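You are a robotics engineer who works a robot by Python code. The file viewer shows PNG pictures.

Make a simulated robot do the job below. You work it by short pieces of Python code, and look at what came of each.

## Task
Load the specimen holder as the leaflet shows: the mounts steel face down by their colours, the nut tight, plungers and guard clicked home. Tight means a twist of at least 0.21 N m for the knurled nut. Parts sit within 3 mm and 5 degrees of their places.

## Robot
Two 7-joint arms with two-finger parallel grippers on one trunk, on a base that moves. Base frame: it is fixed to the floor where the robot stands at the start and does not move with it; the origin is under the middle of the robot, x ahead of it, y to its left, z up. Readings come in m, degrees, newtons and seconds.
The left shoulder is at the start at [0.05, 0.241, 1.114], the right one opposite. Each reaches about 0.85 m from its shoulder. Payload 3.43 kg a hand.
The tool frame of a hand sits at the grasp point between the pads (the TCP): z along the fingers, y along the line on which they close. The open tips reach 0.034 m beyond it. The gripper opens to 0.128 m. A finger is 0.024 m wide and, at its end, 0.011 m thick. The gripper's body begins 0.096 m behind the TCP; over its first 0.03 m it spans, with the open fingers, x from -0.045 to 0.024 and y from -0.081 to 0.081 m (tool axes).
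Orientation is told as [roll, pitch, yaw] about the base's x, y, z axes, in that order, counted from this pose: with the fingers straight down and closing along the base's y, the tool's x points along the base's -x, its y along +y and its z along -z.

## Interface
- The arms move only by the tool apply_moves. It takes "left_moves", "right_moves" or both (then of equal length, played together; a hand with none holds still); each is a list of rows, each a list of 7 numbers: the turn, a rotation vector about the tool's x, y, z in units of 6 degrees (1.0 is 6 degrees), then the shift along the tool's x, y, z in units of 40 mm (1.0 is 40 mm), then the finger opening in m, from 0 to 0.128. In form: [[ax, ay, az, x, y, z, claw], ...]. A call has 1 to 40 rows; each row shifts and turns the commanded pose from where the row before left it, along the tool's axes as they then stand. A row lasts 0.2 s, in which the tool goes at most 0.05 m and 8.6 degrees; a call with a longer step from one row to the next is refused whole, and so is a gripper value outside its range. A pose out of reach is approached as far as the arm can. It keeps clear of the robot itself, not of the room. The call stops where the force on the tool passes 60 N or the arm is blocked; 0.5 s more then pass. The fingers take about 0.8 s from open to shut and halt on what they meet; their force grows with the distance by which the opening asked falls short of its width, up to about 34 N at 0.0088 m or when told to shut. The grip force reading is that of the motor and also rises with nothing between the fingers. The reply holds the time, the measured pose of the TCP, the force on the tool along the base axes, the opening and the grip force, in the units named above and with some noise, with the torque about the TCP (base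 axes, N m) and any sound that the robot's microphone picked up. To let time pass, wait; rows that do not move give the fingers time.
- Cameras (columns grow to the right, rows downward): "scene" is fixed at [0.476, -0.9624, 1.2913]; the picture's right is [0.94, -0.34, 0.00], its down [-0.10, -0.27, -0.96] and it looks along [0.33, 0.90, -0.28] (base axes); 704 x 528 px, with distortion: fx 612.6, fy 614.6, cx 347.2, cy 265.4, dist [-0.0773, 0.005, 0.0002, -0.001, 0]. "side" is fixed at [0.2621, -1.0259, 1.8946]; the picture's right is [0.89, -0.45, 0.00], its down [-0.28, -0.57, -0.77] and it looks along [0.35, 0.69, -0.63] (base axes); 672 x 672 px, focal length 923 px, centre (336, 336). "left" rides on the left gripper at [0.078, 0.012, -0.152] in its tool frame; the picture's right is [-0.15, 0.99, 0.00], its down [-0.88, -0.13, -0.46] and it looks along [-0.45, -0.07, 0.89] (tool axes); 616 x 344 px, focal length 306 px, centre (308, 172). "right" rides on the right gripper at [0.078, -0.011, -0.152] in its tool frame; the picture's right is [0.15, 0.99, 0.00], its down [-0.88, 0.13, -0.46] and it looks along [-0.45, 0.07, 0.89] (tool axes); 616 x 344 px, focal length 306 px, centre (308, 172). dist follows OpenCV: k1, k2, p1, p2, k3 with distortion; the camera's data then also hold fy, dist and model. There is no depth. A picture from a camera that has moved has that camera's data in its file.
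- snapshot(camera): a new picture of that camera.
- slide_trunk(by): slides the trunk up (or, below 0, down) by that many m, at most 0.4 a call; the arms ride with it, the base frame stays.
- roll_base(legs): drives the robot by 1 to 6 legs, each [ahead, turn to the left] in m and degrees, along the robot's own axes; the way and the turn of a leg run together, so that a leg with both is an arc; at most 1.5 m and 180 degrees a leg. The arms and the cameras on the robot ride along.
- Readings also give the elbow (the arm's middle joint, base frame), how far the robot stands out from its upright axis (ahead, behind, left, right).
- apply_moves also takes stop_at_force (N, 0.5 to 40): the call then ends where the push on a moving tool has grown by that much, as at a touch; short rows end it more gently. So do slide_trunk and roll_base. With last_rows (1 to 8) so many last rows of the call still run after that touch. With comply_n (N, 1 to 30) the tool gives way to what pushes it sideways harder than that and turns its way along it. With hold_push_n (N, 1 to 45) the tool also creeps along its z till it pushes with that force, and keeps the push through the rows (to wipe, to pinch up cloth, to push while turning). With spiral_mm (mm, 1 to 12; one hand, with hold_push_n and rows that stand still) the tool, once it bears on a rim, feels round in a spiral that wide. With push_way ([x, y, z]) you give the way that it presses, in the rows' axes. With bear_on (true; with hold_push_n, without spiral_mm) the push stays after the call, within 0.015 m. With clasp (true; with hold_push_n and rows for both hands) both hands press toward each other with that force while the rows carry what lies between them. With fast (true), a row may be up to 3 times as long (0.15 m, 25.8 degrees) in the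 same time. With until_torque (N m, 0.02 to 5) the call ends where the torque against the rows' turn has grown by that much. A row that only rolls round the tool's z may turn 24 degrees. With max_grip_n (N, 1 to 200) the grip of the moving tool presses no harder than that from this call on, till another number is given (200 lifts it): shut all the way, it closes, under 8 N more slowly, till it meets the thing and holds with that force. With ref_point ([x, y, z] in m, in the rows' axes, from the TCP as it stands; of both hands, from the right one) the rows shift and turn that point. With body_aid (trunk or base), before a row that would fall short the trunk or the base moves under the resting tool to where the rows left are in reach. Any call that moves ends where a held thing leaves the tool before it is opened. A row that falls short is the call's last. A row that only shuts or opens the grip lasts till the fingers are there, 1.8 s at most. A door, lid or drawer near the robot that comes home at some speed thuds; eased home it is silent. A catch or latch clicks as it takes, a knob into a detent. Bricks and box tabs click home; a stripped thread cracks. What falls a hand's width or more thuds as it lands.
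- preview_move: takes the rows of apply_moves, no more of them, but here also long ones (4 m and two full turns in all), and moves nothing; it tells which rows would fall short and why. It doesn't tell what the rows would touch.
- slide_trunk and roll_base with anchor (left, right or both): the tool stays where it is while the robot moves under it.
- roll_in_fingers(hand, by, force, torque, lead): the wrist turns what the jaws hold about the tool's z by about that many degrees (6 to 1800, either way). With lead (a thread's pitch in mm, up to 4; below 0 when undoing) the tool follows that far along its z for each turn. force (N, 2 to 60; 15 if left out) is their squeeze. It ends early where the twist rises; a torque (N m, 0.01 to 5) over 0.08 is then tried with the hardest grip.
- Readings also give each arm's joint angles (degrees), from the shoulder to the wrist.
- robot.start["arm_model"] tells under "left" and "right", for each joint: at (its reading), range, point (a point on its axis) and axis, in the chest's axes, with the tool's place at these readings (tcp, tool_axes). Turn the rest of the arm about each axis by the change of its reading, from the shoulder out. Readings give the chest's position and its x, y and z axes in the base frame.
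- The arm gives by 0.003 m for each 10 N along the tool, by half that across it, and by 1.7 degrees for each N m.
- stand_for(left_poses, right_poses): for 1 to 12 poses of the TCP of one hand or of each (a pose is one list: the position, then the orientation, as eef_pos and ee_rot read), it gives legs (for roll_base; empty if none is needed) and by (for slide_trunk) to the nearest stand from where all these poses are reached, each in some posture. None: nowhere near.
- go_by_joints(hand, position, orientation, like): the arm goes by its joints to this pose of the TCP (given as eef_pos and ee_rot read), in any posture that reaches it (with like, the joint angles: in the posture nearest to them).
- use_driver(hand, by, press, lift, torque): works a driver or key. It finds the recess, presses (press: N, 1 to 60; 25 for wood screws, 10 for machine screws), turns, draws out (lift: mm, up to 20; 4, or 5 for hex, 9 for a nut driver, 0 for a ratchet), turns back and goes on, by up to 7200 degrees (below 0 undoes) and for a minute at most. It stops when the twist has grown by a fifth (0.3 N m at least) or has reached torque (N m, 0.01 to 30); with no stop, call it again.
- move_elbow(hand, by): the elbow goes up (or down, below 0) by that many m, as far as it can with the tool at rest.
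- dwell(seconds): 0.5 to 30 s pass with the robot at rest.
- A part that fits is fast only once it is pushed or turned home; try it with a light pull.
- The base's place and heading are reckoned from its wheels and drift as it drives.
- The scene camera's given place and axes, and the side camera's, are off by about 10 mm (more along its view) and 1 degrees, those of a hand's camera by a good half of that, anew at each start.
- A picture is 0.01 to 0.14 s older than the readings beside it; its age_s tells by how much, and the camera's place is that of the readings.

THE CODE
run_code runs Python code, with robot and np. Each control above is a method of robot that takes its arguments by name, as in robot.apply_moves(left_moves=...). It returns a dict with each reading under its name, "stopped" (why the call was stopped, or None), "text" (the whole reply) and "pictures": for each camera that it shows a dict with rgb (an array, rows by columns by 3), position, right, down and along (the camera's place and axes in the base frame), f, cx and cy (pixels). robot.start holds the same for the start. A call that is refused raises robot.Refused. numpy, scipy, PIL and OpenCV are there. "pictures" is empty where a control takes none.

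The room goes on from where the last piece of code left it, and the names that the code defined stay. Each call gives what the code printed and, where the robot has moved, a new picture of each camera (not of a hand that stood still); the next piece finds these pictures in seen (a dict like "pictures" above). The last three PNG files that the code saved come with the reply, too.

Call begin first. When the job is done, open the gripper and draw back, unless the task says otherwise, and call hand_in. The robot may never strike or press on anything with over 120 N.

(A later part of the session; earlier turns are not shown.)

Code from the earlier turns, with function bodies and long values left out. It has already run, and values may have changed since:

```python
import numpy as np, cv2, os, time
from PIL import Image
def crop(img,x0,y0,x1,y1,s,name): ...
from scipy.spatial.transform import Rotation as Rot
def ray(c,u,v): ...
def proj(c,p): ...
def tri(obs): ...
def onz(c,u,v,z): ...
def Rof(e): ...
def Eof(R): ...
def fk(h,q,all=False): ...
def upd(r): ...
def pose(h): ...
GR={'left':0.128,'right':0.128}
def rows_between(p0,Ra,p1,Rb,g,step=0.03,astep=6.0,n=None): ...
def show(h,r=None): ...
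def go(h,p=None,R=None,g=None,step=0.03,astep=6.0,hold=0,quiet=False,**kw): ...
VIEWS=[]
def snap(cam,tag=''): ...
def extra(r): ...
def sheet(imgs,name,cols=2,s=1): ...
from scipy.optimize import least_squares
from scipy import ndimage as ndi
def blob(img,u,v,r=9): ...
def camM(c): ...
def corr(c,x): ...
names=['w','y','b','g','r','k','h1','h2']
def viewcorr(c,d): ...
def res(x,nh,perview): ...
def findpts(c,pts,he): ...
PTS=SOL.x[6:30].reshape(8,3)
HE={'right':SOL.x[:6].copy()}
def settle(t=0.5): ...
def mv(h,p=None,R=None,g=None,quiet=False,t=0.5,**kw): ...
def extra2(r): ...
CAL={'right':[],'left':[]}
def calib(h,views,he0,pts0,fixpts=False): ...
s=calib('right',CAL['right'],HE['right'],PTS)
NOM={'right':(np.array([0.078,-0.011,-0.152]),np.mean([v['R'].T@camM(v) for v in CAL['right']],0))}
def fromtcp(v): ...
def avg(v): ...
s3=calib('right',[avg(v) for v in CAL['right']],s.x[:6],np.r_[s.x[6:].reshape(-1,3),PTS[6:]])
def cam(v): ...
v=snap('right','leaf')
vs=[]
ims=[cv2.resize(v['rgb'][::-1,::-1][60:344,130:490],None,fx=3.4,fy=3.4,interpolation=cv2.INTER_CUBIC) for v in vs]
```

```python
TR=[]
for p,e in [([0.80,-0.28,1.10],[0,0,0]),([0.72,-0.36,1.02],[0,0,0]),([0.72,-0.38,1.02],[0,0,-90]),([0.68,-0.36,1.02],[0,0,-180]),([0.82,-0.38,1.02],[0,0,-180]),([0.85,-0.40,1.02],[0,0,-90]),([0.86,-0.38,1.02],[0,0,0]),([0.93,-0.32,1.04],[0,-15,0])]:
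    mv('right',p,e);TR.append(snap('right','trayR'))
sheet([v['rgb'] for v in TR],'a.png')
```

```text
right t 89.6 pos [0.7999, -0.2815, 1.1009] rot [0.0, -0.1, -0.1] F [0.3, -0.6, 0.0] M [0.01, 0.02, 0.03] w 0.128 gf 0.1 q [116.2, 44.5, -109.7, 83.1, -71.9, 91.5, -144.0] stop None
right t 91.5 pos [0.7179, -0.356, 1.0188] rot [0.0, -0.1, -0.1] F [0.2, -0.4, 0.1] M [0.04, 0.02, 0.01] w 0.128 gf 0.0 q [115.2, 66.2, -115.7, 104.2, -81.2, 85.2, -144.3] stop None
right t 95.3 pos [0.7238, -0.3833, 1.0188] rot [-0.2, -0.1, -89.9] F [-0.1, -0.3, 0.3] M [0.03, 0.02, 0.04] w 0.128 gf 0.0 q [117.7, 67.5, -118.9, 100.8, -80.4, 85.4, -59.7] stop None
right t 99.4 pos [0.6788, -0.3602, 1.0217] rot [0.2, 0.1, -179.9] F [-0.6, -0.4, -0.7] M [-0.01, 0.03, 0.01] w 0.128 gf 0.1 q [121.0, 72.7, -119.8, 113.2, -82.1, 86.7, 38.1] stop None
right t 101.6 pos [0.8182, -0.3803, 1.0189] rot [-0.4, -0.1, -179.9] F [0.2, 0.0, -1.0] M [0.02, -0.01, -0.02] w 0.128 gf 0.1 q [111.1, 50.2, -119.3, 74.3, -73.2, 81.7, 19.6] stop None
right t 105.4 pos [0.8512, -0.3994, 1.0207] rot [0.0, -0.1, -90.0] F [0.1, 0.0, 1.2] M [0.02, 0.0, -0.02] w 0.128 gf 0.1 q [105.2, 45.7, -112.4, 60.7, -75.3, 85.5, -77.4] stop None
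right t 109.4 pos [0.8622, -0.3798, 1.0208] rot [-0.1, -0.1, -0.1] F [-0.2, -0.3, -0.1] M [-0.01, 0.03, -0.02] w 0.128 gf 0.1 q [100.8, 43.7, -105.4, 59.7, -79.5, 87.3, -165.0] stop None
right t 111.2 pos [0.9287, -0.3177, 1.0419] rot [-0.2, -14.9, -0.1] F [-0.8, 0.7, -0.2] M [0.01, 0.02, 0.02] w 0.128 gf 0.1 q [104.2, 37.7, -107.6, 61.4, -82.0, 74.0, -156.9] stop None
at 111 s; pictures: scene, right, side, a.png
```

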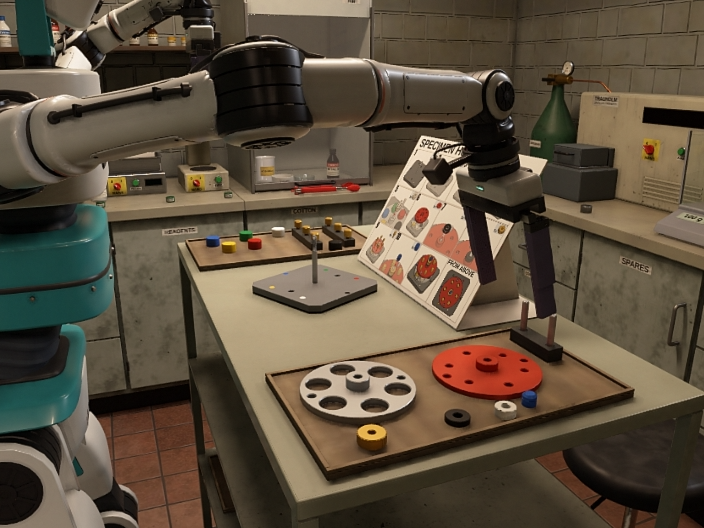

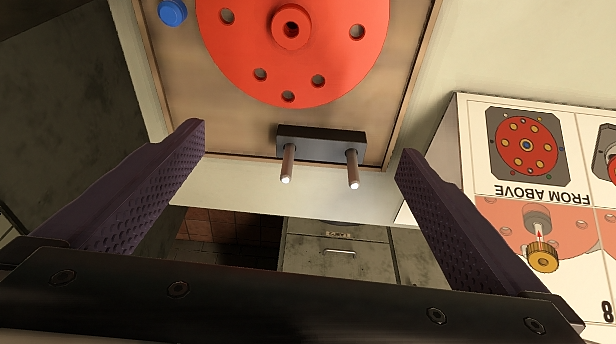

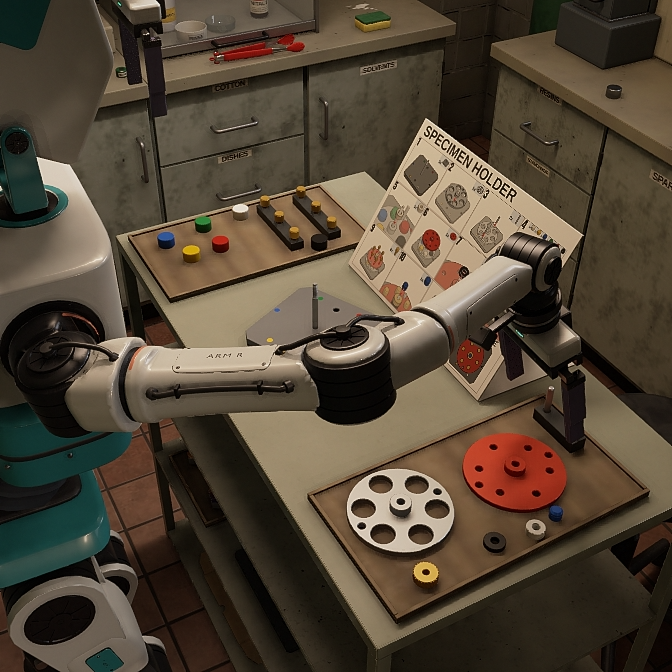

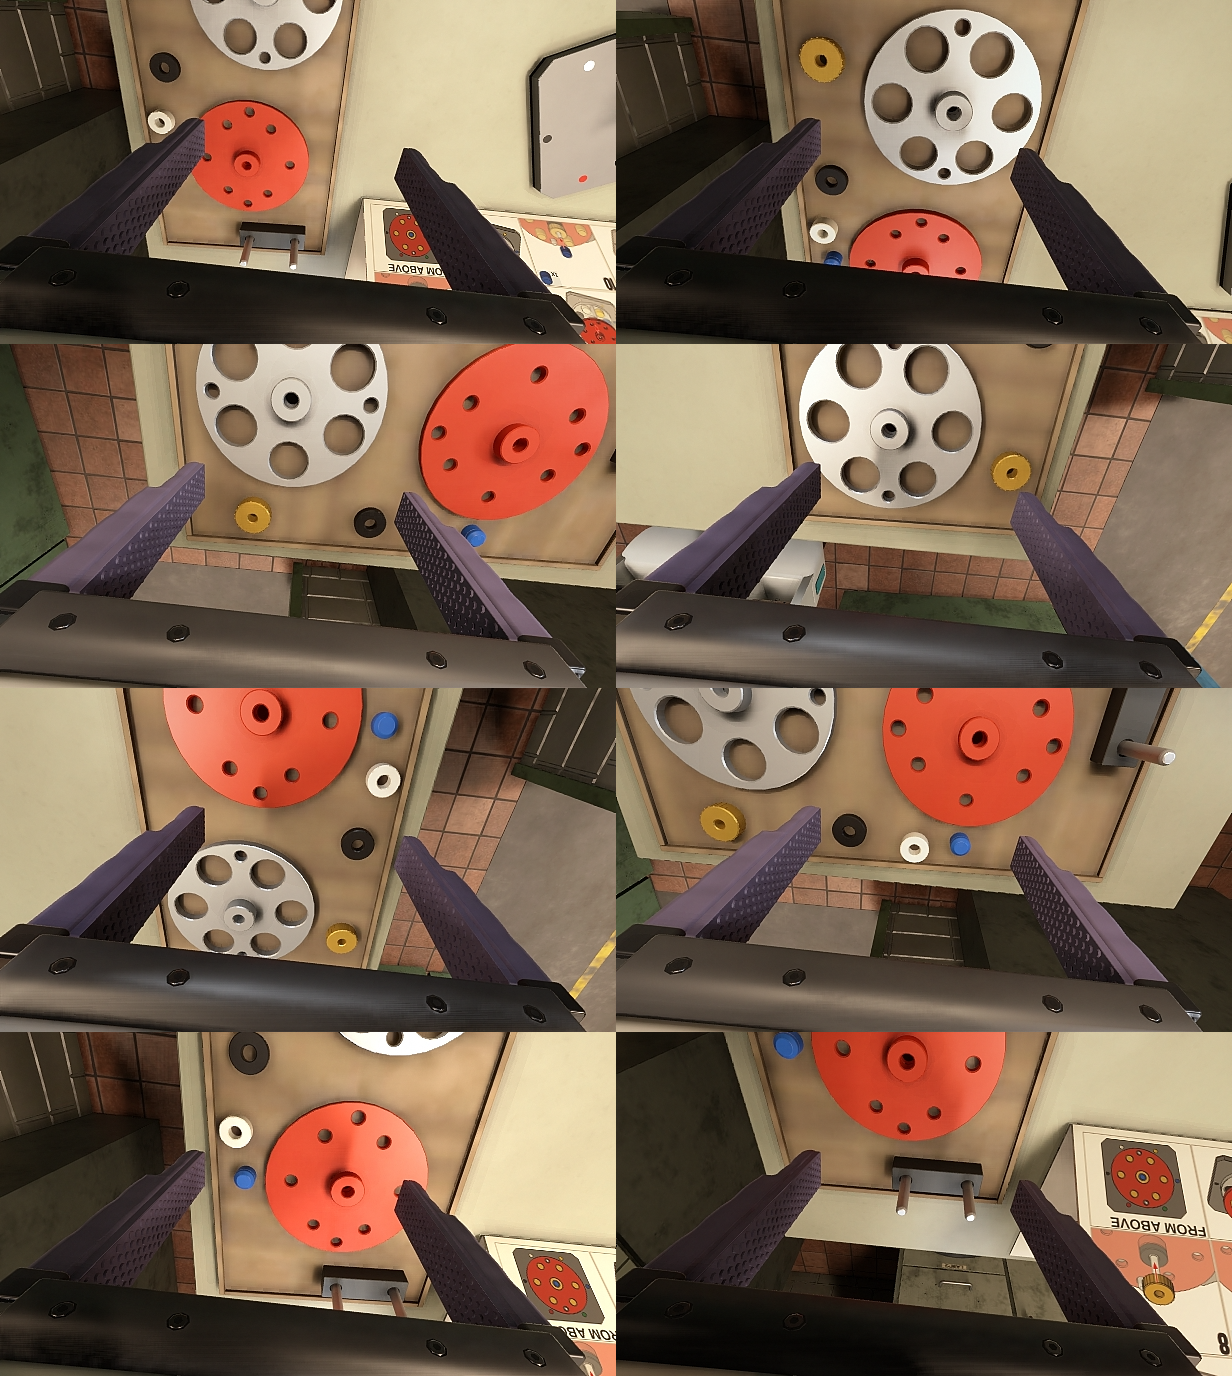

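```python
def toolpts(c,pts,v):
    # project tool-frame points with the calibrated mount
    t,M=NOM[v['cam']];o=dict(position=t,right=M[:,0],down=M[:,1],along=M[:,2],f=306.3,cx=308.,cy=172.)
    return proj(corr(o,HE[v['cam']]),pts)
def gmask(v,m=0.002):
    H,W=v['rgb'].shape[:2];mask=np.zeros((H,W),np.uint8)
    if v['cam'] not in('left','right'): return mask
    w=v['w']/2
    for s in(1,-1):
        pts=[[x,s*y,0.035+m] for x in(-0.012-m,0.012+m) for y in(w-m,w+0.011+m)]+[[x,s*y,-0.08] for x in(-0.012-m,0.012+m) for y in(w-m,w+0.024+m)]
        cv2.fillConvexPoly(mask,cv2.convexHull(toolpts(None,np.array(pts),v).round().astype(np.int32)),1)
    poly=[(0,228),(616,298),(616,344),(0,344)] if v['cam']=='right' else [(0,285),(616,212),(616,344),(0,344)]
    cv2.fillConvexPoly(mask,np.array(poly,np.int32),1)
    return mask
def cpts(c,r,th,n=None):
    c=np.array(c,float)
    if n is None: e1,e2=np.array([1.,0,0]),np.array([0,1.,0])
    else:
        n=np.array(n)/np.linalg.norm(n);e1=np.array([1.,0,0])-n[0]*n;e1/=np.linalg.norm(e1);e2=np.cross(n,e1)
    return c+r*(np.outer(np.cos(th),e1)+np.outer(np.sin(th),e2))
def edges(v,C,c,r,k=2.5,N=None,thr=10,arc=None,n=None):
    if 'f32' not in v: v['f32']=cv2.GaussianBlur(v['rgb'].astype(np.float32),(0,0),0.6);v['mask']=gmask(v)
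    if N is None:
        d=np.linalg.norm(np.array(c)-C['position']);N=int(np.clip(2*np.pi*r/d*C['f']/1.5,16,120))
    th=np.arange(N)*2*np.pi/N
    if arc is not None:
        a0=np.arctan2(*(C['position']-np.array(c))[1::-1]);dd=np.abs((th-a0+np.pi)%(2*np.pi)-np.pi)
        th=th[(dd>=np.radians(arc[0]))&(dd<=np.radians(arc[1]))]
    if (np.array(c)-C['position'])@C['along']<0.05: return th[:0],np.zeros((0,2)),np.zeros((0,2))
    p=proj(C,cpts(c,r,th,n));t=proj(C,cpts(c,r,th+1e-3,n))-p;nn=np.stack([t[:,1],-t[:,0]],1);nn/=np.linalg.norm(nn,axis=1)[:,None]
    H,W=v['mask'].shape;ok=(p[:,0]>k+1)&(p[:,0]<W-k-2)&(p[:,1]>k+1)&(p[:,1]<H-k-2)
    ok[ok]&=v['mask'][p[ok,1].round().astype(int),p[ok,0].round().astype(int)]==0
    th,p,nn=th[ok],p[ok],nn[ok]
    if len(th)==0: return th,p,nn
    s=np.arange(-k-0.5,k+0.51,0.25);q=p[:,None]+s[None,:,None]*nn[:,None]
    val=np.stack([ndi.map_coordinates(v['f32'][...,ch],[q[...,1],q[...,0]],order=1) for ch in range(3)],-1)
    g=np.linalg.norm(val[:,4:]-val[:,:-4],axis=-1);ss=s[2:-2];g=ndi.gaussian_filter1d(g,1.0,axis=1,mode='nearest')
    i=g.argmax(1);ok=(i>0)&(i<len(ss)-1)&(g.max(1)>thr);i=np.clip(i,1,len(ss)-2);a=np.arange(len(i))
    g0,g1,g2=g[a,i-1],g[a,i],g[a,i+1];off=ss[i]+0.25*0.5*(g0-g2)/np.minimum(g0-2*g1+g2,-1e-6)
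    return th[ok],(p+off[:,None]*nn)[ok],nn[ok]
def fitmodel(views,model,x0,ks=(4,2.5,1.5),free_views=True,cams=None,sig=0.25,pv=(6e-4,1.2e-3),prior=None):
    # model(x)-> list of (center,r,arc[,normal])
    x=np.array(x0,float);nx=len(x);dv=np.zeros((len(views),6))
    base=cams if cams is not None else [cam(v) for v in views]
    def vc(j,d):
        c=base[j];o=dict(c);dR=Rot.from_rotvec(d[3:]).as_matrix();o['position']=c['position']+d[:3];o['right'],o['down'],o['along']=(dR@camM(c)).T;return o
    for k in ks:
        E=[]
        for j,v in enumerate(views):
            C=vc(j,dv[j])
            for m,ci in enumerate(model(x)):
                th,q,nn=edges(v,C,ci[0],ci[1],k,arc=ci[2],n=ci[3] if len(ci)>3 else None)
                if len(th)>=3:E.append((j,m,th,q,nn))
        def res(z):
            cs=model(z[:nx]);d=z[nx:].reshape(-1,6) if free_views else dv
            Cs=[vc(j,d[j]) for j in range(len(views))]
            e=np.concatenate([((proj(Cs[j],cpts(cs[m][0],cs[m][1],th,cs[m][3] if len(cs[m])>3 else None))-q)*nn).sum(1) for j,m,th,q,nn in E])/sig
            e=np.sign(e)*np.sqrt(2*np.log1p(e*e/2))*0.5
            if free_views: e=np.r_[e,(d/np.array([pv[0]]*3+[pv[1]]*3)).ravel()]
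            if prior is not None: e=np.r_[e,prior(z[:nx])]
            return e
        s=least_squares(res,np.r_[x,dv.ravel()] if free_views else x,x_scale=1e-3,max_nfev=30)
        x=s.x[:nx]
        if free_views: dv=s.x[nx:].reshape(-1,6)
    Cs=[vc(j,dv[j]) for j in range(len(views))];cs=model(x)
    e=np.concatenate([((proj(Cs[j],cpts(cs[m][0],cs[m][1],th,cs[m][3] if len(cs[m])>3 else None))-q)*nn).sum(1) for j,m,th,q,nn in E])
    return x,Cs,dict(n=len(e),med=round(float(np.median(np.abs(e))),3),dv=dv)
def overlay(v,C,circles,box=None,s=4,col=(0,255,255),pts=None):
    H,W=v['rgb'].shape[:2]
    if box is None: box=(0,0,W,H)
    x0,y0,x1,y1=[int(round(b)) for b in box]
    img=np.zeros((y1-y0,x1-x0,3),np.uint8);xa,ya,xb,yb=max(x0,0),max(y0,0),min(x1,W),min(y1,H)
    if xb>xa and yb>ya: img[ya-y0:yb-y0,xa-x0:xb-x0]=v['rgb'][ya:yb,xa:xb]
    im=cv2.resize(img,None,fx=s,fy=s,interpolation=cv2.INTER_CUBIC)
    for ci in circles:
        d=np.linalg.norm(np.array(ci[0])-C['position']);N=int(np.clip(2*np.pi*ci[1]/d*C['f']*s/7,12,300))
        for p in (proj(C,cpts(ci[0],ci[1],np.arange(N)*2*np.pi/N,ci[3] if len(ci)>3 else None))-(x0,y0)+0.5)*s-0.5:
            if np.abs(p).max()<1e4: cv2.circle(im,(int(round(p[0])),int(round(p[1]))),1,col,-1)
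    if pts is not None:
        for p in (proj(C,np.array(pts))-(x0,y0)+0.5)*s-0.5:
            if np.abs(p).max()<1e4: cv2.drawMarker(im,(int(round(p[0])),int(round(p[1]))),(255,0,255),cv2.MARKER_CROSS,9,1)
    return im
def around(C,p,h,hy=None):
    u,v=proj(C,p)[0];hy=hy or h;u=round(u);v=round(v);return (u-h,v-hy,u+h,v+hy)
T=[cam(v) for v in TR]
cl={'dhub':{1:(338,114),2:(291,56),3:(273,86),4:(239,230)},'dp1':{1:(346,26),2:(212,46),3:(272,152)},'dp2':{1:(328,173),2:(371,61),4:(240,168),0:(264,57)},
'rhub':{0:(246,165),2:(520,99),4:(260,24),5:(363,50),6:(348,159),7:(291,28)},'rp1':{0:(250,111),4:(260,105),5:(282,40),6:(358,85)},'rp2':{0:(247,202),5:(438,57),6:(336,209),7:(287,95)},
'nut':{1:(205,60),2:(252,173),3:(396,129),4:(341,253)},'wash':{1:(214,180),2:(370,179),4:(357,156),5:(233,142),6:(248,20)},'spacer':{4:(383,92),5:(297,160),6:(235,99),1:(207,233)},'guard':{4:(385,37),5:(344,158),6:(244,147),7:(171,12)},
'pinA':{7:(285,180),0:(243,264)},'pinB':{7:(354,185),0:(293,266),5:(552,70)}}
EST={}
for k,d in cl.items():
    EST[k],e=tri([(T[j],*uv) for j,uv in d.items()]);print(k,EST[k],e)
```

```text
dhub [ 0.7056 -0.3324  0.9356] [0.0023, 0.0015, 0.0011, 0.0009]
dp1 [ 0.6432 -0.3357  0.9176] [0.0017, 0.0018, 0.0011]
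dp2 [ 0.7656 -0.3283  0.9224] [0.0017, 0.0023, 0.0008, 0.0004]
rhub [ 0.8866 -0.3384  0.9321] [0.0011, 0.0004, 0.0015, 0.0006, 0.0011, 0.0015]
rp1 [ 0.8258 -0.3408  0.9185] [0.0013, 0.0019, 0.0008, 0.0015]
rp2 [ 0.948  -0.3363  0.9183] [0.0021, 0.0008, 0.001, 0.0004]
nut [ 0.6817 -0.4391  0.9232] [0.0017, 0.0014, 0.0016, 0.0006]
wash [ 0.7913 -0.4323  0.9165] [0.0015, 0.0016, 0.0012, 0.0011, 0.0007]
spacer [ 0.851  -0.439   0.9213] [0.0013, 0.0007, 0.0011, 0.0006]
guard [ 0.8912 -0.4288  0.9251] [0.0018, 0.0004, 0.001, 0.0017]
pinA [ 0.9884 -0.3276  0.9854] [0.0008, 0.0008]
pinB [ 0.8817 -0.3012  1.1023] [0.0047, 0.0263, 0.0267]
at 111 s; pictures: none, as the robot has not moved
```

```python
def pol(c,r,a,z): return np.array([c[0]+r*np.cos(a),c[1]+r*np.sin(a),z])
def disc_model(x):
    cx,cy,z,a,R,rp,Rp,rh,Rh,zh,rhub,rb=x
    L=[((cx,cy,z),R,(70,180))]
    L+=[(pol((cx,cy),Rp,a+np.radians(30+60*i),z),rp,None) for i in range(6)]
    L+=[(pol((cx,cy),Rh,a+np.pi*i,z),rh,None) for i in range(2)]
    L+=[((cx,cy,zh),rhub,None),((cx,cy,zh),rb,None)]
    return L
xd,Cd,info=fitmodel(TR[:6],disc_model,[0.705,-0.332,0.920,0.06,0.075,0.0165,0.05,0.0055,0.0615,0.936,0.015,0.0055]);print(xd,info)
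xr,Cr,info=fitmodel([TR[i] for i in(0,2,4,5,6,7)],disc_model,[0.8868,-0.3385,0.9184,0.037,0.073,0.005,0.05,0.005,0.0612,0.931,0.014,0.0055]);print(xr,info)
sheet([overlay(TR[j],Cd[j],disc_model(xd),around(Cd[j],xd[:3],105,95),3) for j in(1,3)]+[overlay(TR[i],Cr[j],disc_model(xr),around(Cr[j],xr[:3],105,95),3) for j,i in((3,5),(4,6))],'a.png')
def ring_model(x): return [(x[:3],x[3],None),(x[:3],x[4],None)]
def disk_model(x): return [(x[:3],x[3],None)]
ims=[];PART={}
for k,r,rb in(('nut',0.017,0.005),('wash',0.015,0.006),('spacer',0.0125,0.0055),('guard',0.008,None)):
    js=list(cl[k]);m=ring_model if rb else disk_model
    x,C,info=fitmodel([TR[j] for j in js],m,list(EST[k])+([r,rb] if rb else [r]),ks=(3,2,1.5));print(k,x,info['n'],info['med']);PART[k]=x
    ims+=[overlay(TR[j],C[i],m(x),around(C[i],x[:3],28),5) for i,j in enumerate(js[:4])]
sheet(ims,'b.png',4)
```

```text
[ 0.7052 -0.332   0.9209  0.0594  0.073   0.0166  0.0501  0.0058  0.0612  0.9355  0.0144  0.0057] {'n': 2926, 'med': 0.258, 'dv': array([[ 0.0003, -0.0005, -0.0001, -0.0007, -0.0003,  0.0005],
       [ 0.0009, -0.0011,  0.0004, -0.0007, -0.0013,  0.0005],
       [-0.0015,  0.0008,  0.0006, -0.0005,  0.0004, -0.0008],
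       [-0.0001,  0.0012, -0.0006, -0.0001,  0.0006, -0.0005],
       [ 0.0011,  0.0004,  0.0004, -0.0008, -0.0007, -0.0006],
       [-0.0008, -0.0007, -0.0007, -0.0008, -0.0012,  0.    ]])}
[ 0.8867 -0.3389  0.9213  0.0346  0.0721  0.006   0.0495  0.0059  0.0604  0.9331  0.0142  0.0057] {'n': 1846, 'med': 0.245, 'dv': array([[ 0.0011, -0.0004, -0.    , -0.0001, -0.0011,  0.0003],
       [-0.0009,  0.0009,  0.0011,  0.0004, -0.0011,  0.0008],
       [ 0.0006,  0.0014, -0.0005,  0.0009, -0.0003, -0.0003],
       [-0.0004, -0.0001,  0.0005, -0.0004,  0.0003, -0.0003],
       [-0.0005, -0.0003, -0.0002,  0.0001,  0.0007,  0.    ],
       [ 0.0002, -0.0015, -0.0009, -0.0005,  0.0003, -0.0008]])}
nut [ 0.6819 -0.4389  0.9238  0.0159  0.0045] 346 0.192
wash [ 0.7913 -0.432   0.9164  0.0158  0.0043] 402 0.348
spacer [ 0.8517 -0.4391  0.9216  0.0131  0.0054] 284 0.125
guard [ 0.891  -0.4279  0.9284  0.0087] 147 0.137
at 111 s; pictures: a.png, b.png
```

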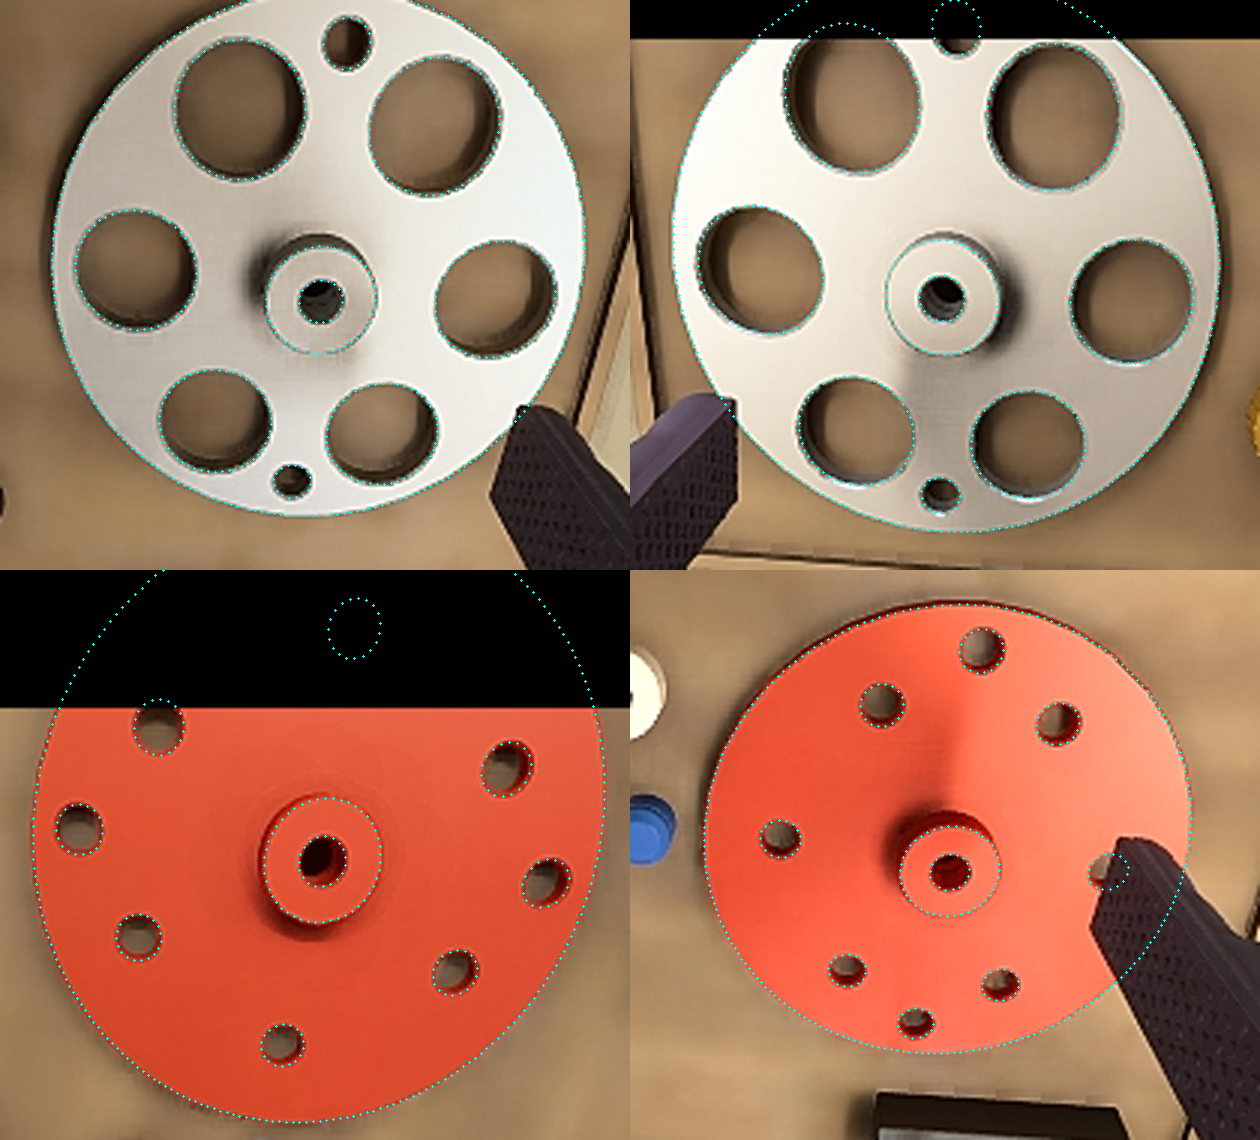

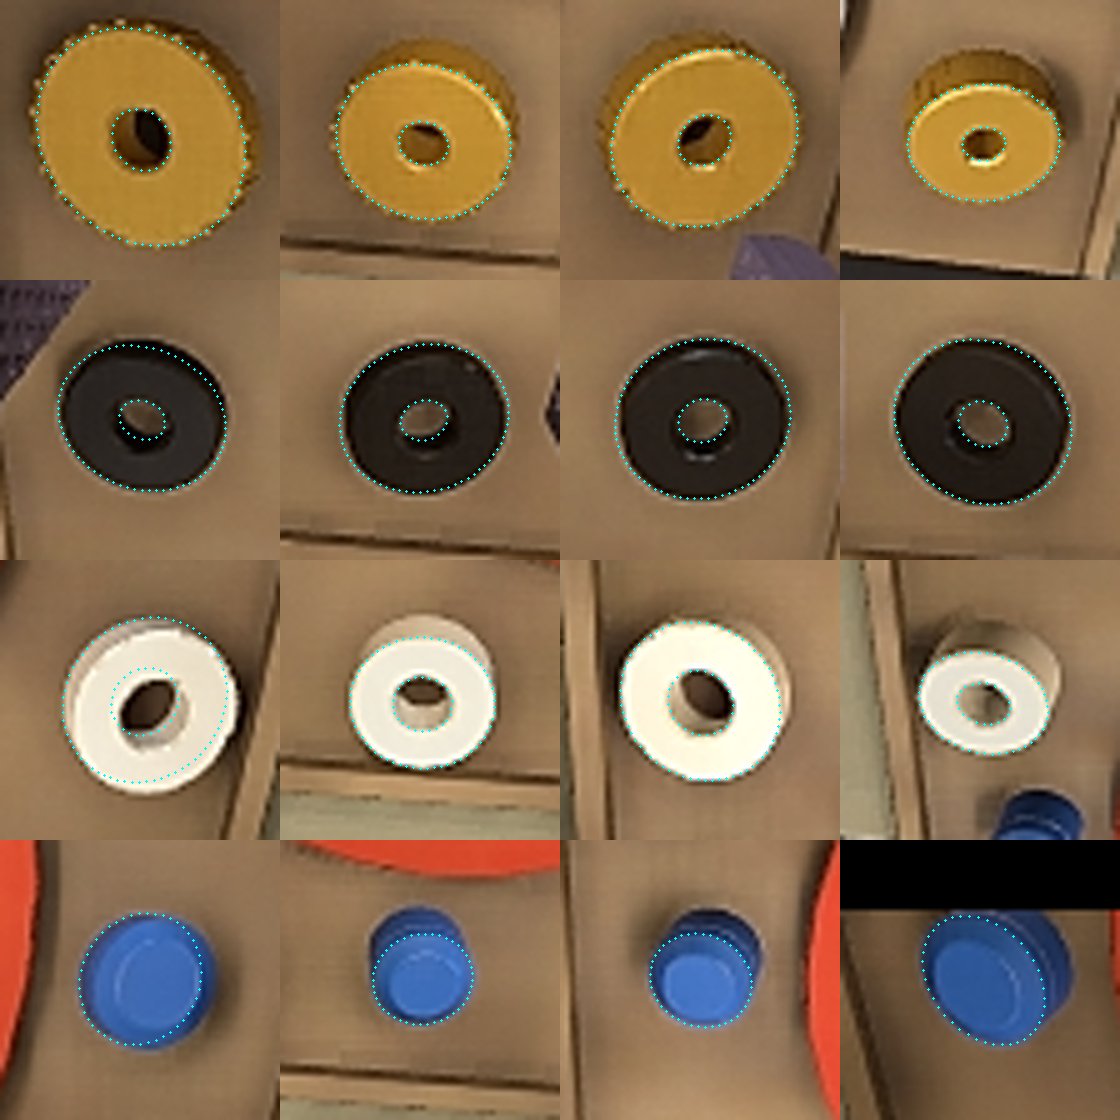

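```python
mv('right',[0.72,-0.15,1.06],[0,0,0])
FV=[]
def grip(h,g,n=5,**kw):
    GR[h]=g;r=upd(robot.apply_moves(**{h+'_moves':[[0,0,0,0,0,0,g]]*n},**kw));extra2(r);settle();show(h);return r
for g in(0.128,0.06,0.03,0.0):
    grip('right',g);FV.append(snap('right','fing'))
def toolcam(h):
    t,M=NOM[h];o=dict(position=t,right=M[:,0],down=M[:,1],along=M[:,2],f=306.3,cx=308.,cy=172.);return corr(o,HE[h])
ims=[]
for v in FV:
    w=v['w']/2;pts=[[x,s*y,z] for s in(1,-1) for x in(-0.012,0.012) for y in(w,w+0.011) for z in(0.034,)]+[[0.012,s*w,z] for s in(1,-1) for z in(0,-0.03,-0.06)]
    ims.append(overlay(v,toolcam('right'),[],(170,95,440,235) ,4.5,pts=pts))
sheet(ims[:2],'a.png',1);sheet(ims[2:],'b.png',1)
```

```text
right t 114.1 pos [0.7191, -0.1536, 1.0585] rot [0.1, 0.1, 0.0] F [0.4, -0.2, -0.4] M [0.0, 0.02, 0.0] w 0.128 gf 0.0 q [112.9, 37.7, -105.7, 104.4, -72.9, 84.5, -116.5] stop None
right t 115.6 pos [0.7192, -0.1538, 1.0586] rot [0.1, 0.1, 0.0] F [0.1, 0.1, 0.3] M [-0.01, -0.03, 0.03] w 0.128 gf 0.0 q [112.9, 37.7, -105.7, 104.4, -72.9, 84.5, -116.5] stop None
right t 117.9 pos [0.7192, -0.1538, 1.0586] rot [0.1, 0.1, 0.0] F [0.7, -0.2, -0.3] M [0.0, -0.01, 0.03] w 0.0599 gf 0.0 q [112.9, 37.7, -105.7, 104.4, -72.9, 84.5, -116.5] stop None
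right t 120.0 pos [0.7192, -0.1538, 1.0586] rot [0.1, 0.1, 0.0] F [-0.4, 0.3, -0.2] M [-0.02, 0.01, 0.0] w 0.03 gf 0.0 q [112.9, 37.7, -105.7, 104.4, -72.9, 84.5, -116.5] stop None
right t 122.2 pos [0.7192, -0.1538, 1.0586] rot [0.1, 0.1, 0.0] F [0.9, 0.5, -0.8] M [0.02, 0.02, 0.0] w 0.0002 gf 26.8 q [112.9, 37.7, -105.7, 104.4, -72.9, 84.5, -116.5] stop None
at 122 s; pictures: scene, right, side, a.png, b.png
```

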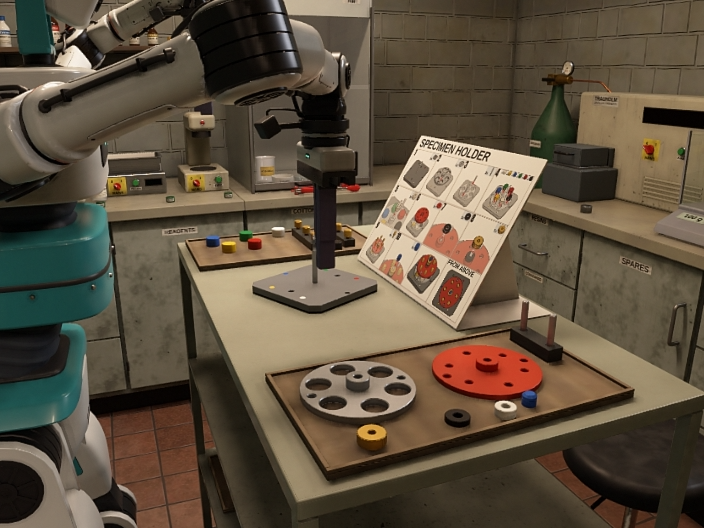

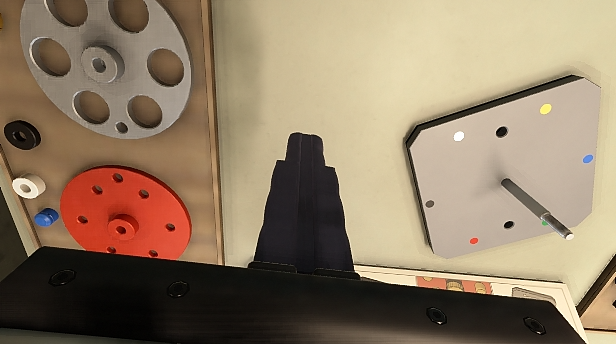

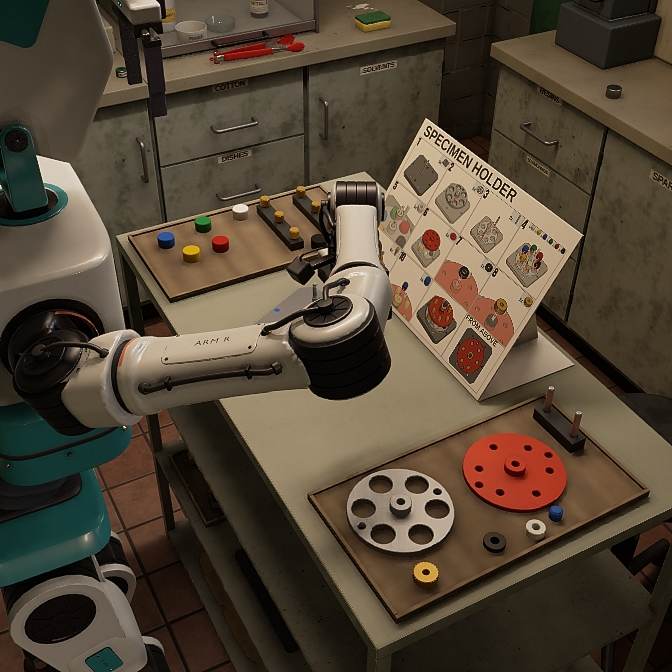

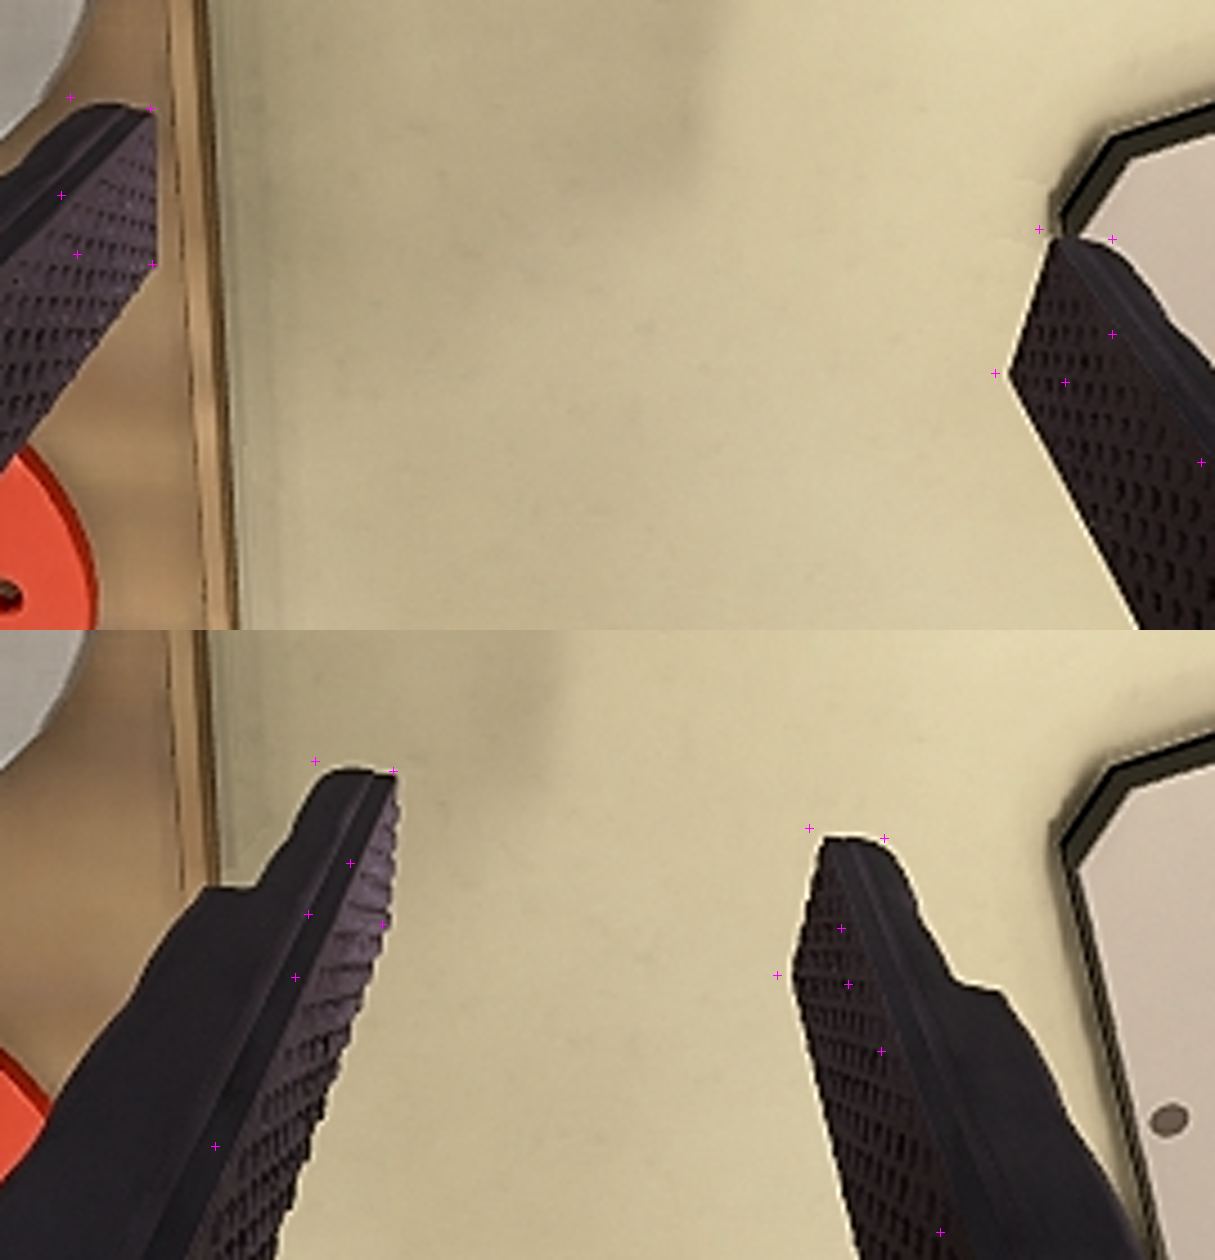

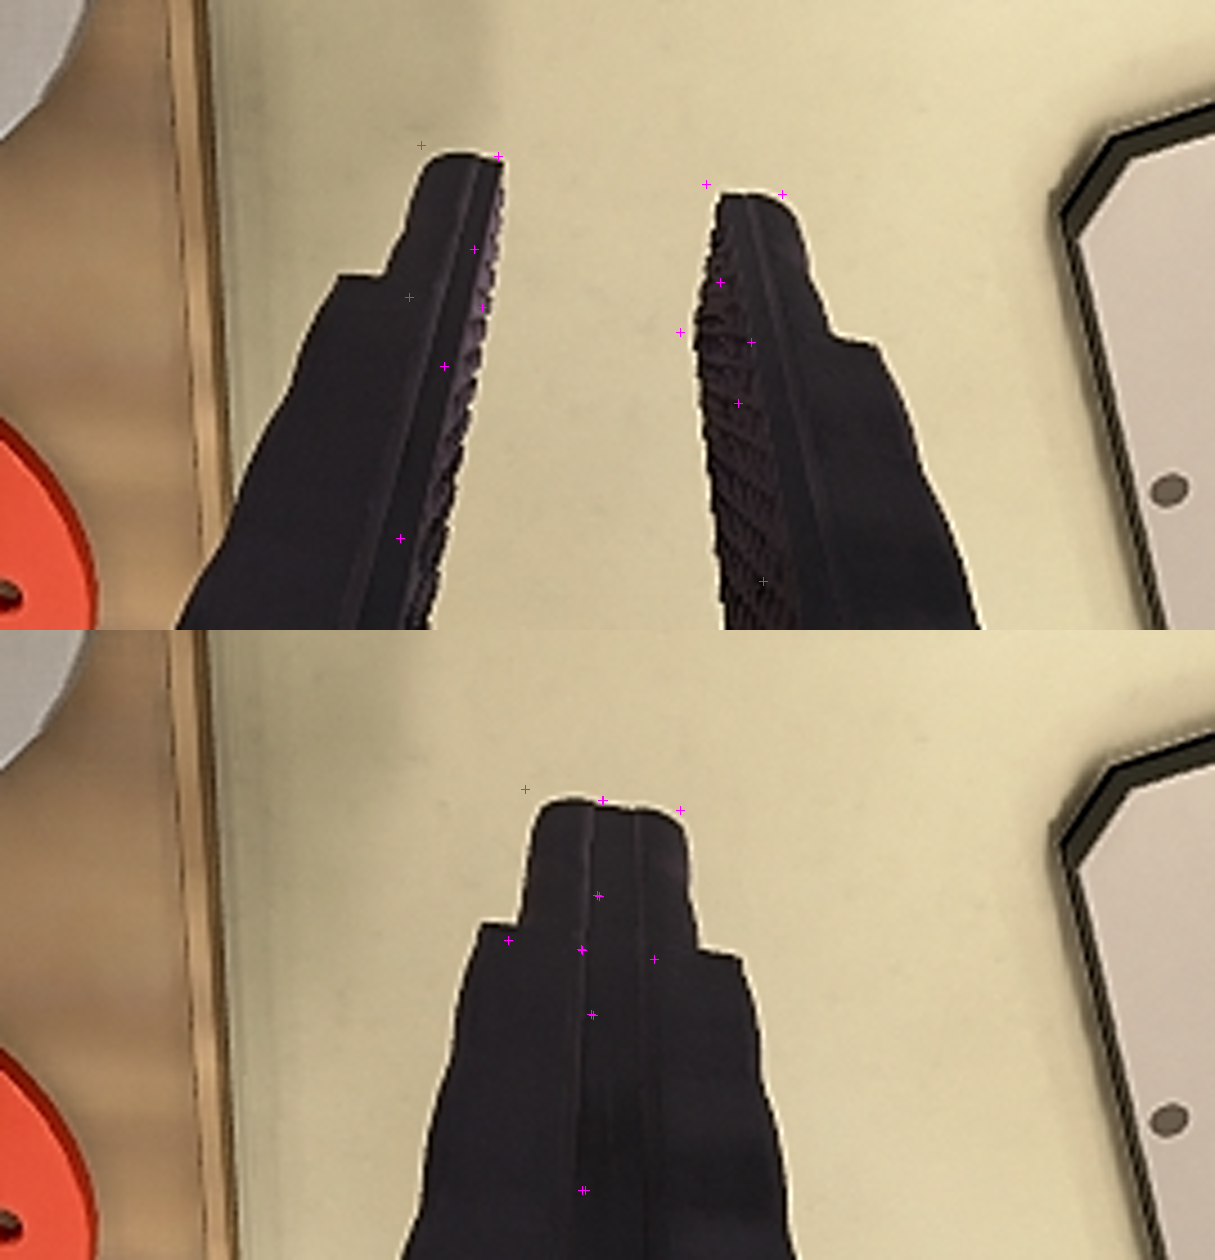

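```python
def c2(X,Y,o=(170,95),s=4.5): return (o[0]+(X+0.5)/s-0.5,o[1]+(Y+0.5)/s-0.5)
FOBS={'right':[([0.012,-0.064,0.034],c2(157,110)),([-0.012,-0.064,0.034],c2(157,266)),([0.012,0.064,0.034],c2(1052,240)),([-0.012,0.064,0.034],c2(1008,374)),
([0.012,-0.02995,0.034],c2(397,146)),([0.012,0.02995,0.034],c2(824,207)),([-0.012,0.02995,0.034],c2(791,345)),([0.012,-0.015,0.034],c2(503,160)),([0.012,0.015,0.034],c2(720,194)),([0.012,0,0.034],c2(616,176))]}
def BA(h,obs,pts0,he0,fobs,fixed=None,sp=7e-4,sr=1.3e-3):
    # obs: list of (view,[(ptindex,u,v)],weight)
    nv=len(obs);npt=len(pts0);A=[avg(o[0]) for o in obs];t,M=NOM[h]
    tc=dict(position=t,right=M[:,0],down=M[:,1],along=M[:,2],f=306.3,cx=308.,cy=172.)
    I=[np.array([a[0] for a in o[1]]) for o in obs];U=[np.array([a[1:] for a in o[1]]) for o in obs]
    def res(x):
        he=x[:6];pts=x[6:6+3*npt].reshape(-1,3);d=x[6+3*npt:].reshape(-1,6);out=[]
        for j in range(nv): out.append(((proj(corr(viewcorr(A[j],d[j]),he),pts[I[j]])-U[j])/0.15).ravel())
        out.append((d/np.array([sp]*3+[sr]*3)/np.array([o[2] for o in obs])[:,None]).ravel())
        if fixed is not None: out.append(((pts-pts0)/fixed).ravel())
        if fobs: out.append(((proj(corr(tc,he),np.array([f[0] for f in fobs]))-np.array([f[1] for f in fobs]))/0.5).ravel())
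        return np.concatenate(out)
    s=least_squares(res,np.r_[he0,np.array(pts0).ravel(),np.zeros(6*nv)],x_scale=1e-3,loss='soft_l1',f_scale=2)
    n=2*sum(len(i) for i in I);cov=np.linalg.inv(s.jac.T@s.jac);sd=np.sqrt(np.diag(cov))[:6]
    print('rms',np.sqrt(np.mean(s.fun[:n]**2))*0.15,'he',s.x[:3]*1000,np.degrees(s.x[3:6]),'sd',sd[:3]*1000,np.degrees(sd[3:]))
    d=s.x[6+3*npt:].reshape(-1,6);print('view sd',d.std(0)*np.array([1000]*3+[57.3]*3))
    if fobs: print('finger res',(s.fun[-2*len(fobs):]*0.5).reshape(-1,2).T)
    return s.x[:6],s.x[6:6+3*npt].reshape(-1,3),d
obs=[]
for v,w in [(VIEWS[i],1.5) for i in range(2,14)]+[(v,1) for v in CAL['right']]:
    f=findpts(avg(v),PTS,HE['right']);o=[(names.index(n),a[0],a[1]) for n,a in f.items() if n not in('h1','h2') and np.hypot(a[2],a[3])<3]
    if len(o)>=3: obs.append((v,o,w))
dp=np.array([c[0] for c in disc_model(xd)[1:10]]);rp=np.array([c[0] for c in disc_model(xr)[1:10]])
def vis(v,C,pts,off):
    uv=proj(C,pts);return [(off+i,u,w) for i,(u,w) in enumerate(uv) if 5<u<610 and 5<w<335 and v['mask'][int(w),int(u)]==0]
for i in range(8):
    o=[]
    if i<6:o+=vis(TR[i],Cd[i],dp,6)
    if i in(0,2,4,5,6,7):
        o2=vis(TR[i],Cr[(0,2,4,5,6,7).index(i)],rp,15)
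        if len(o2)>len(o):o=o2
    obs.append((TR[i],o,1))
he,pts,d=BA('right',obs,np.r_[PTS[:6],dp,rp],HE['right'],None)
he,pts,d=BA('right',obs,np.r_[PTS[:6],dp,rp],HE['right'],FOBS['right']);print(pts)
```

```text
rms 0.042647356401264776 he [ 2.9538 -1.5201 -0.6145] [-0.1315 -0.0966  0.0631] sd [0.423  0.6693 1.1601] [0.0639 0.0835 0.1317]
view sd [0.5127 0.3999 0.3402 0.0247 0.0189 0.0186]
rms 0.043520124323929946 he [ 2.1882 -1.7815  0.8535] [-0.1304 -0.0122  0.0208] sd [0.2922 0.2572 0.4475] [0.0594 0.071  0.104 ]
view sd [0.5524 0.4983 0.366  0.0268 0.0178 0.0208]
finger res [[-0.2637 -0.0113 -0.2009 -0.4897  1.0624 -0.7589 -0.9196  1.0974 -0.5171 -0.5891]
 [ 0.3256  0.5075 -0.8092  1.3944 -0.0493 -0.6218  1.42    0.1305 -0.9232 -0.1573]]
[[ 0.7249  0.0046  0.9197]
 [ 0.686   0.0765  0.9198]
 [ 0.7288  0.1461  0.9199]
 [ 0.8105  0.1438  0.9197]
 [ 0.8495  0.0719  0.9196]
 [ 0.8066  0.0023  0.9196]
 [ 0.7458 -0.3044  0.9199]
 [ 0.7011 -0.2824  0.92  ]
 [ 0.6596 -0.3101  0.9202]
 [ 0.6628 -0.3598  0.9203]
 [ 0.7075 -0.3819  0.92  ]
 [ 0.749  -0.3542  0.9199]
 [ 0.7652 -0.3281  0.9199]
 [ 0.6435 -0.3361  0.9205]
 [ 0.7043 -0.3321  0.9344]
 [ 0.929  -0.3124  0.9192]
 [ 0.8851 -0.2893  0.9186]
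 [ 0.8431 -0.3159  0.9185]
 [ 0.8451 -0.3655  0.9185]
 [ 0.889  -0.3886  0.919 ]
 [ 0.931  -0.362   0.9192]
 [ 0.9475 -0.3365  0.9193]
 [ 0.8266 -0.3414  0.9184]
 [ 0.887  -0.339   0.9306]]
at 122 s; pictures: none, as the robot has not moved
```

```python
HE['right']=he.copy();PTS[:6]=pts[:6]
PC=PTS[:6].mean(0);angs=np.degrees(np.arctan2(*(PTS[:6]-PC)[:,1::-1].T));print(PC,np.linalg.norm(PTS[:6]-PC,axis=1),angs)
DOTA=dict(w=-150,y=150,b=90,g=30,r=-30,k=-90)
PA=np.radians(np.mean([(angs[i]-DOTA[n]+180)%360-180 for i,n in enumerate(names[:6])]));RD=np.linalg.norm(PTS[:6]-PC,axis=1).mean();print(np.degrees(PA),RD)
def dotpos(n): return pol(PC,RD,PA+np.radians(DOTA[n]),PC[2])
def locate(v,maxerr=4,use=None,verbose=False,sp=7e-4,sr=8e-4):
    # camera refined on the plate's dots
    C0=cam(v);m=gmask(v);ob=[]
    for n in (use or DOTA):
        p=dotpos(n);u,w=proj(C0,p)[0];d=np.linalg.norm(p-C0['position']);r=int(np.ceil(0.005/d*306+4))
        if not(r<u<615-r and r-2<w<343-r) or m[max(0,int(w)-r+2):int(w)+r-1,int(u)-r+2:int(u)+r-1].any(): continue
        b=blob(v['rgb'],u,w,r)
        if b: b=blob(v['rgb'],b[0],b[1],r)
        if b is None or np.hypot(b[0]-u,b[1]-w)>maxerr: continue
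        q=proj(C0,cpts(p,0.0048,np.arange(24)*np.pi/12)).astype(np.float32);ar=cv2.contourArea(q)
        if verbose: print(n,np.round(b[:2]-np.array((u,w)),2),round(b[2]/ar,2))
        if 0.75<b[2]/ar<1.3: ob.append((p,b[:2],n))
    if not ob: return C0,0
    def vc(d):
        o=dict(C0);dR=Rot.from_rotvec(d[3:]).as_matrix();o['position']=C0['position']+d[:3];o['right'],o['down'],o['along']=(dR@camM(C0)).T;return o
    s=least_squares(lambda d:np.r_[((proj(vc(d),np.array([o[0] for o in ob]))-np.array([o[1] for o in ob]))/0.15).ravel(),d[:3]/sp,d[3:]/sr],np.zeros(6),x_scale=1e-3,loss='soft_l1',f_scale=1.5)
    if verbose: print('dots',[o[2] for o in ob],'shift mm',s.x[:3]*1000,'res',np.abs(s.fun[:-6]).max()*0.15)
    return vc(s.x),len(ob)
CV=CAL['right']+[FV[0]]
CC=[locate(v,verbose=(i==0))[0] for i,v in enumerate(CV)]
ims=[overlay(v,C,[],around(C,PC+[0,0,0.045],45,45),4.5,pts=[PC,PC+[0,0,0.06],PC+[0,0,0.085]]) for v,C in zip(CV,CC)]
sheet([ims[i] for i in(0,1,3,4,5,8,9,10)],'a.png',3)
def holes_model(x): return [(pol(PC,x[0],PA+x[1],PC[2]),x[2],None),(pol(PC,x[0],PA+x[1]+np.pi,PC[2]),x[2],None)]
x,_,info=fitmodel(CV,holes_model,[0.061,0,0.0055],ks=(2,1.5),free_views=False,cams=CC);print(x,info['med'])
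v=FV[0];sheet([overlay(v,CC[-1],[],(480,160,590,250),10)],'b.png',1)
```

```text
[0.7677 0.0742 0.9197] [0.0817 0.0818 0.0817 0.0818 0.0818 0.0818] [-121.5882  178.4059  118.4466   58.4285   -1.5914  -61.577 ]
28.42072944967939 0.08175813467775143
w [-0.52 -0.44] 1.18
y [-0.5  -0.44] 1.11
b [-0.3  -0.47] 1.05
g [-0.46 -0.22] 1.03
r [-0.49 -0.23] 1.01
k [-0.54 -0.29] 1.04
dots ['w', 'y', 'b', 'g', 'r', 'k'] shift mm [ 0.367   0.4979 -0.2012] res 0.10462315763103902
[0.0607 0.0011 0.0056] 0.144
at 122 s; pictures: a.png, b.png
```

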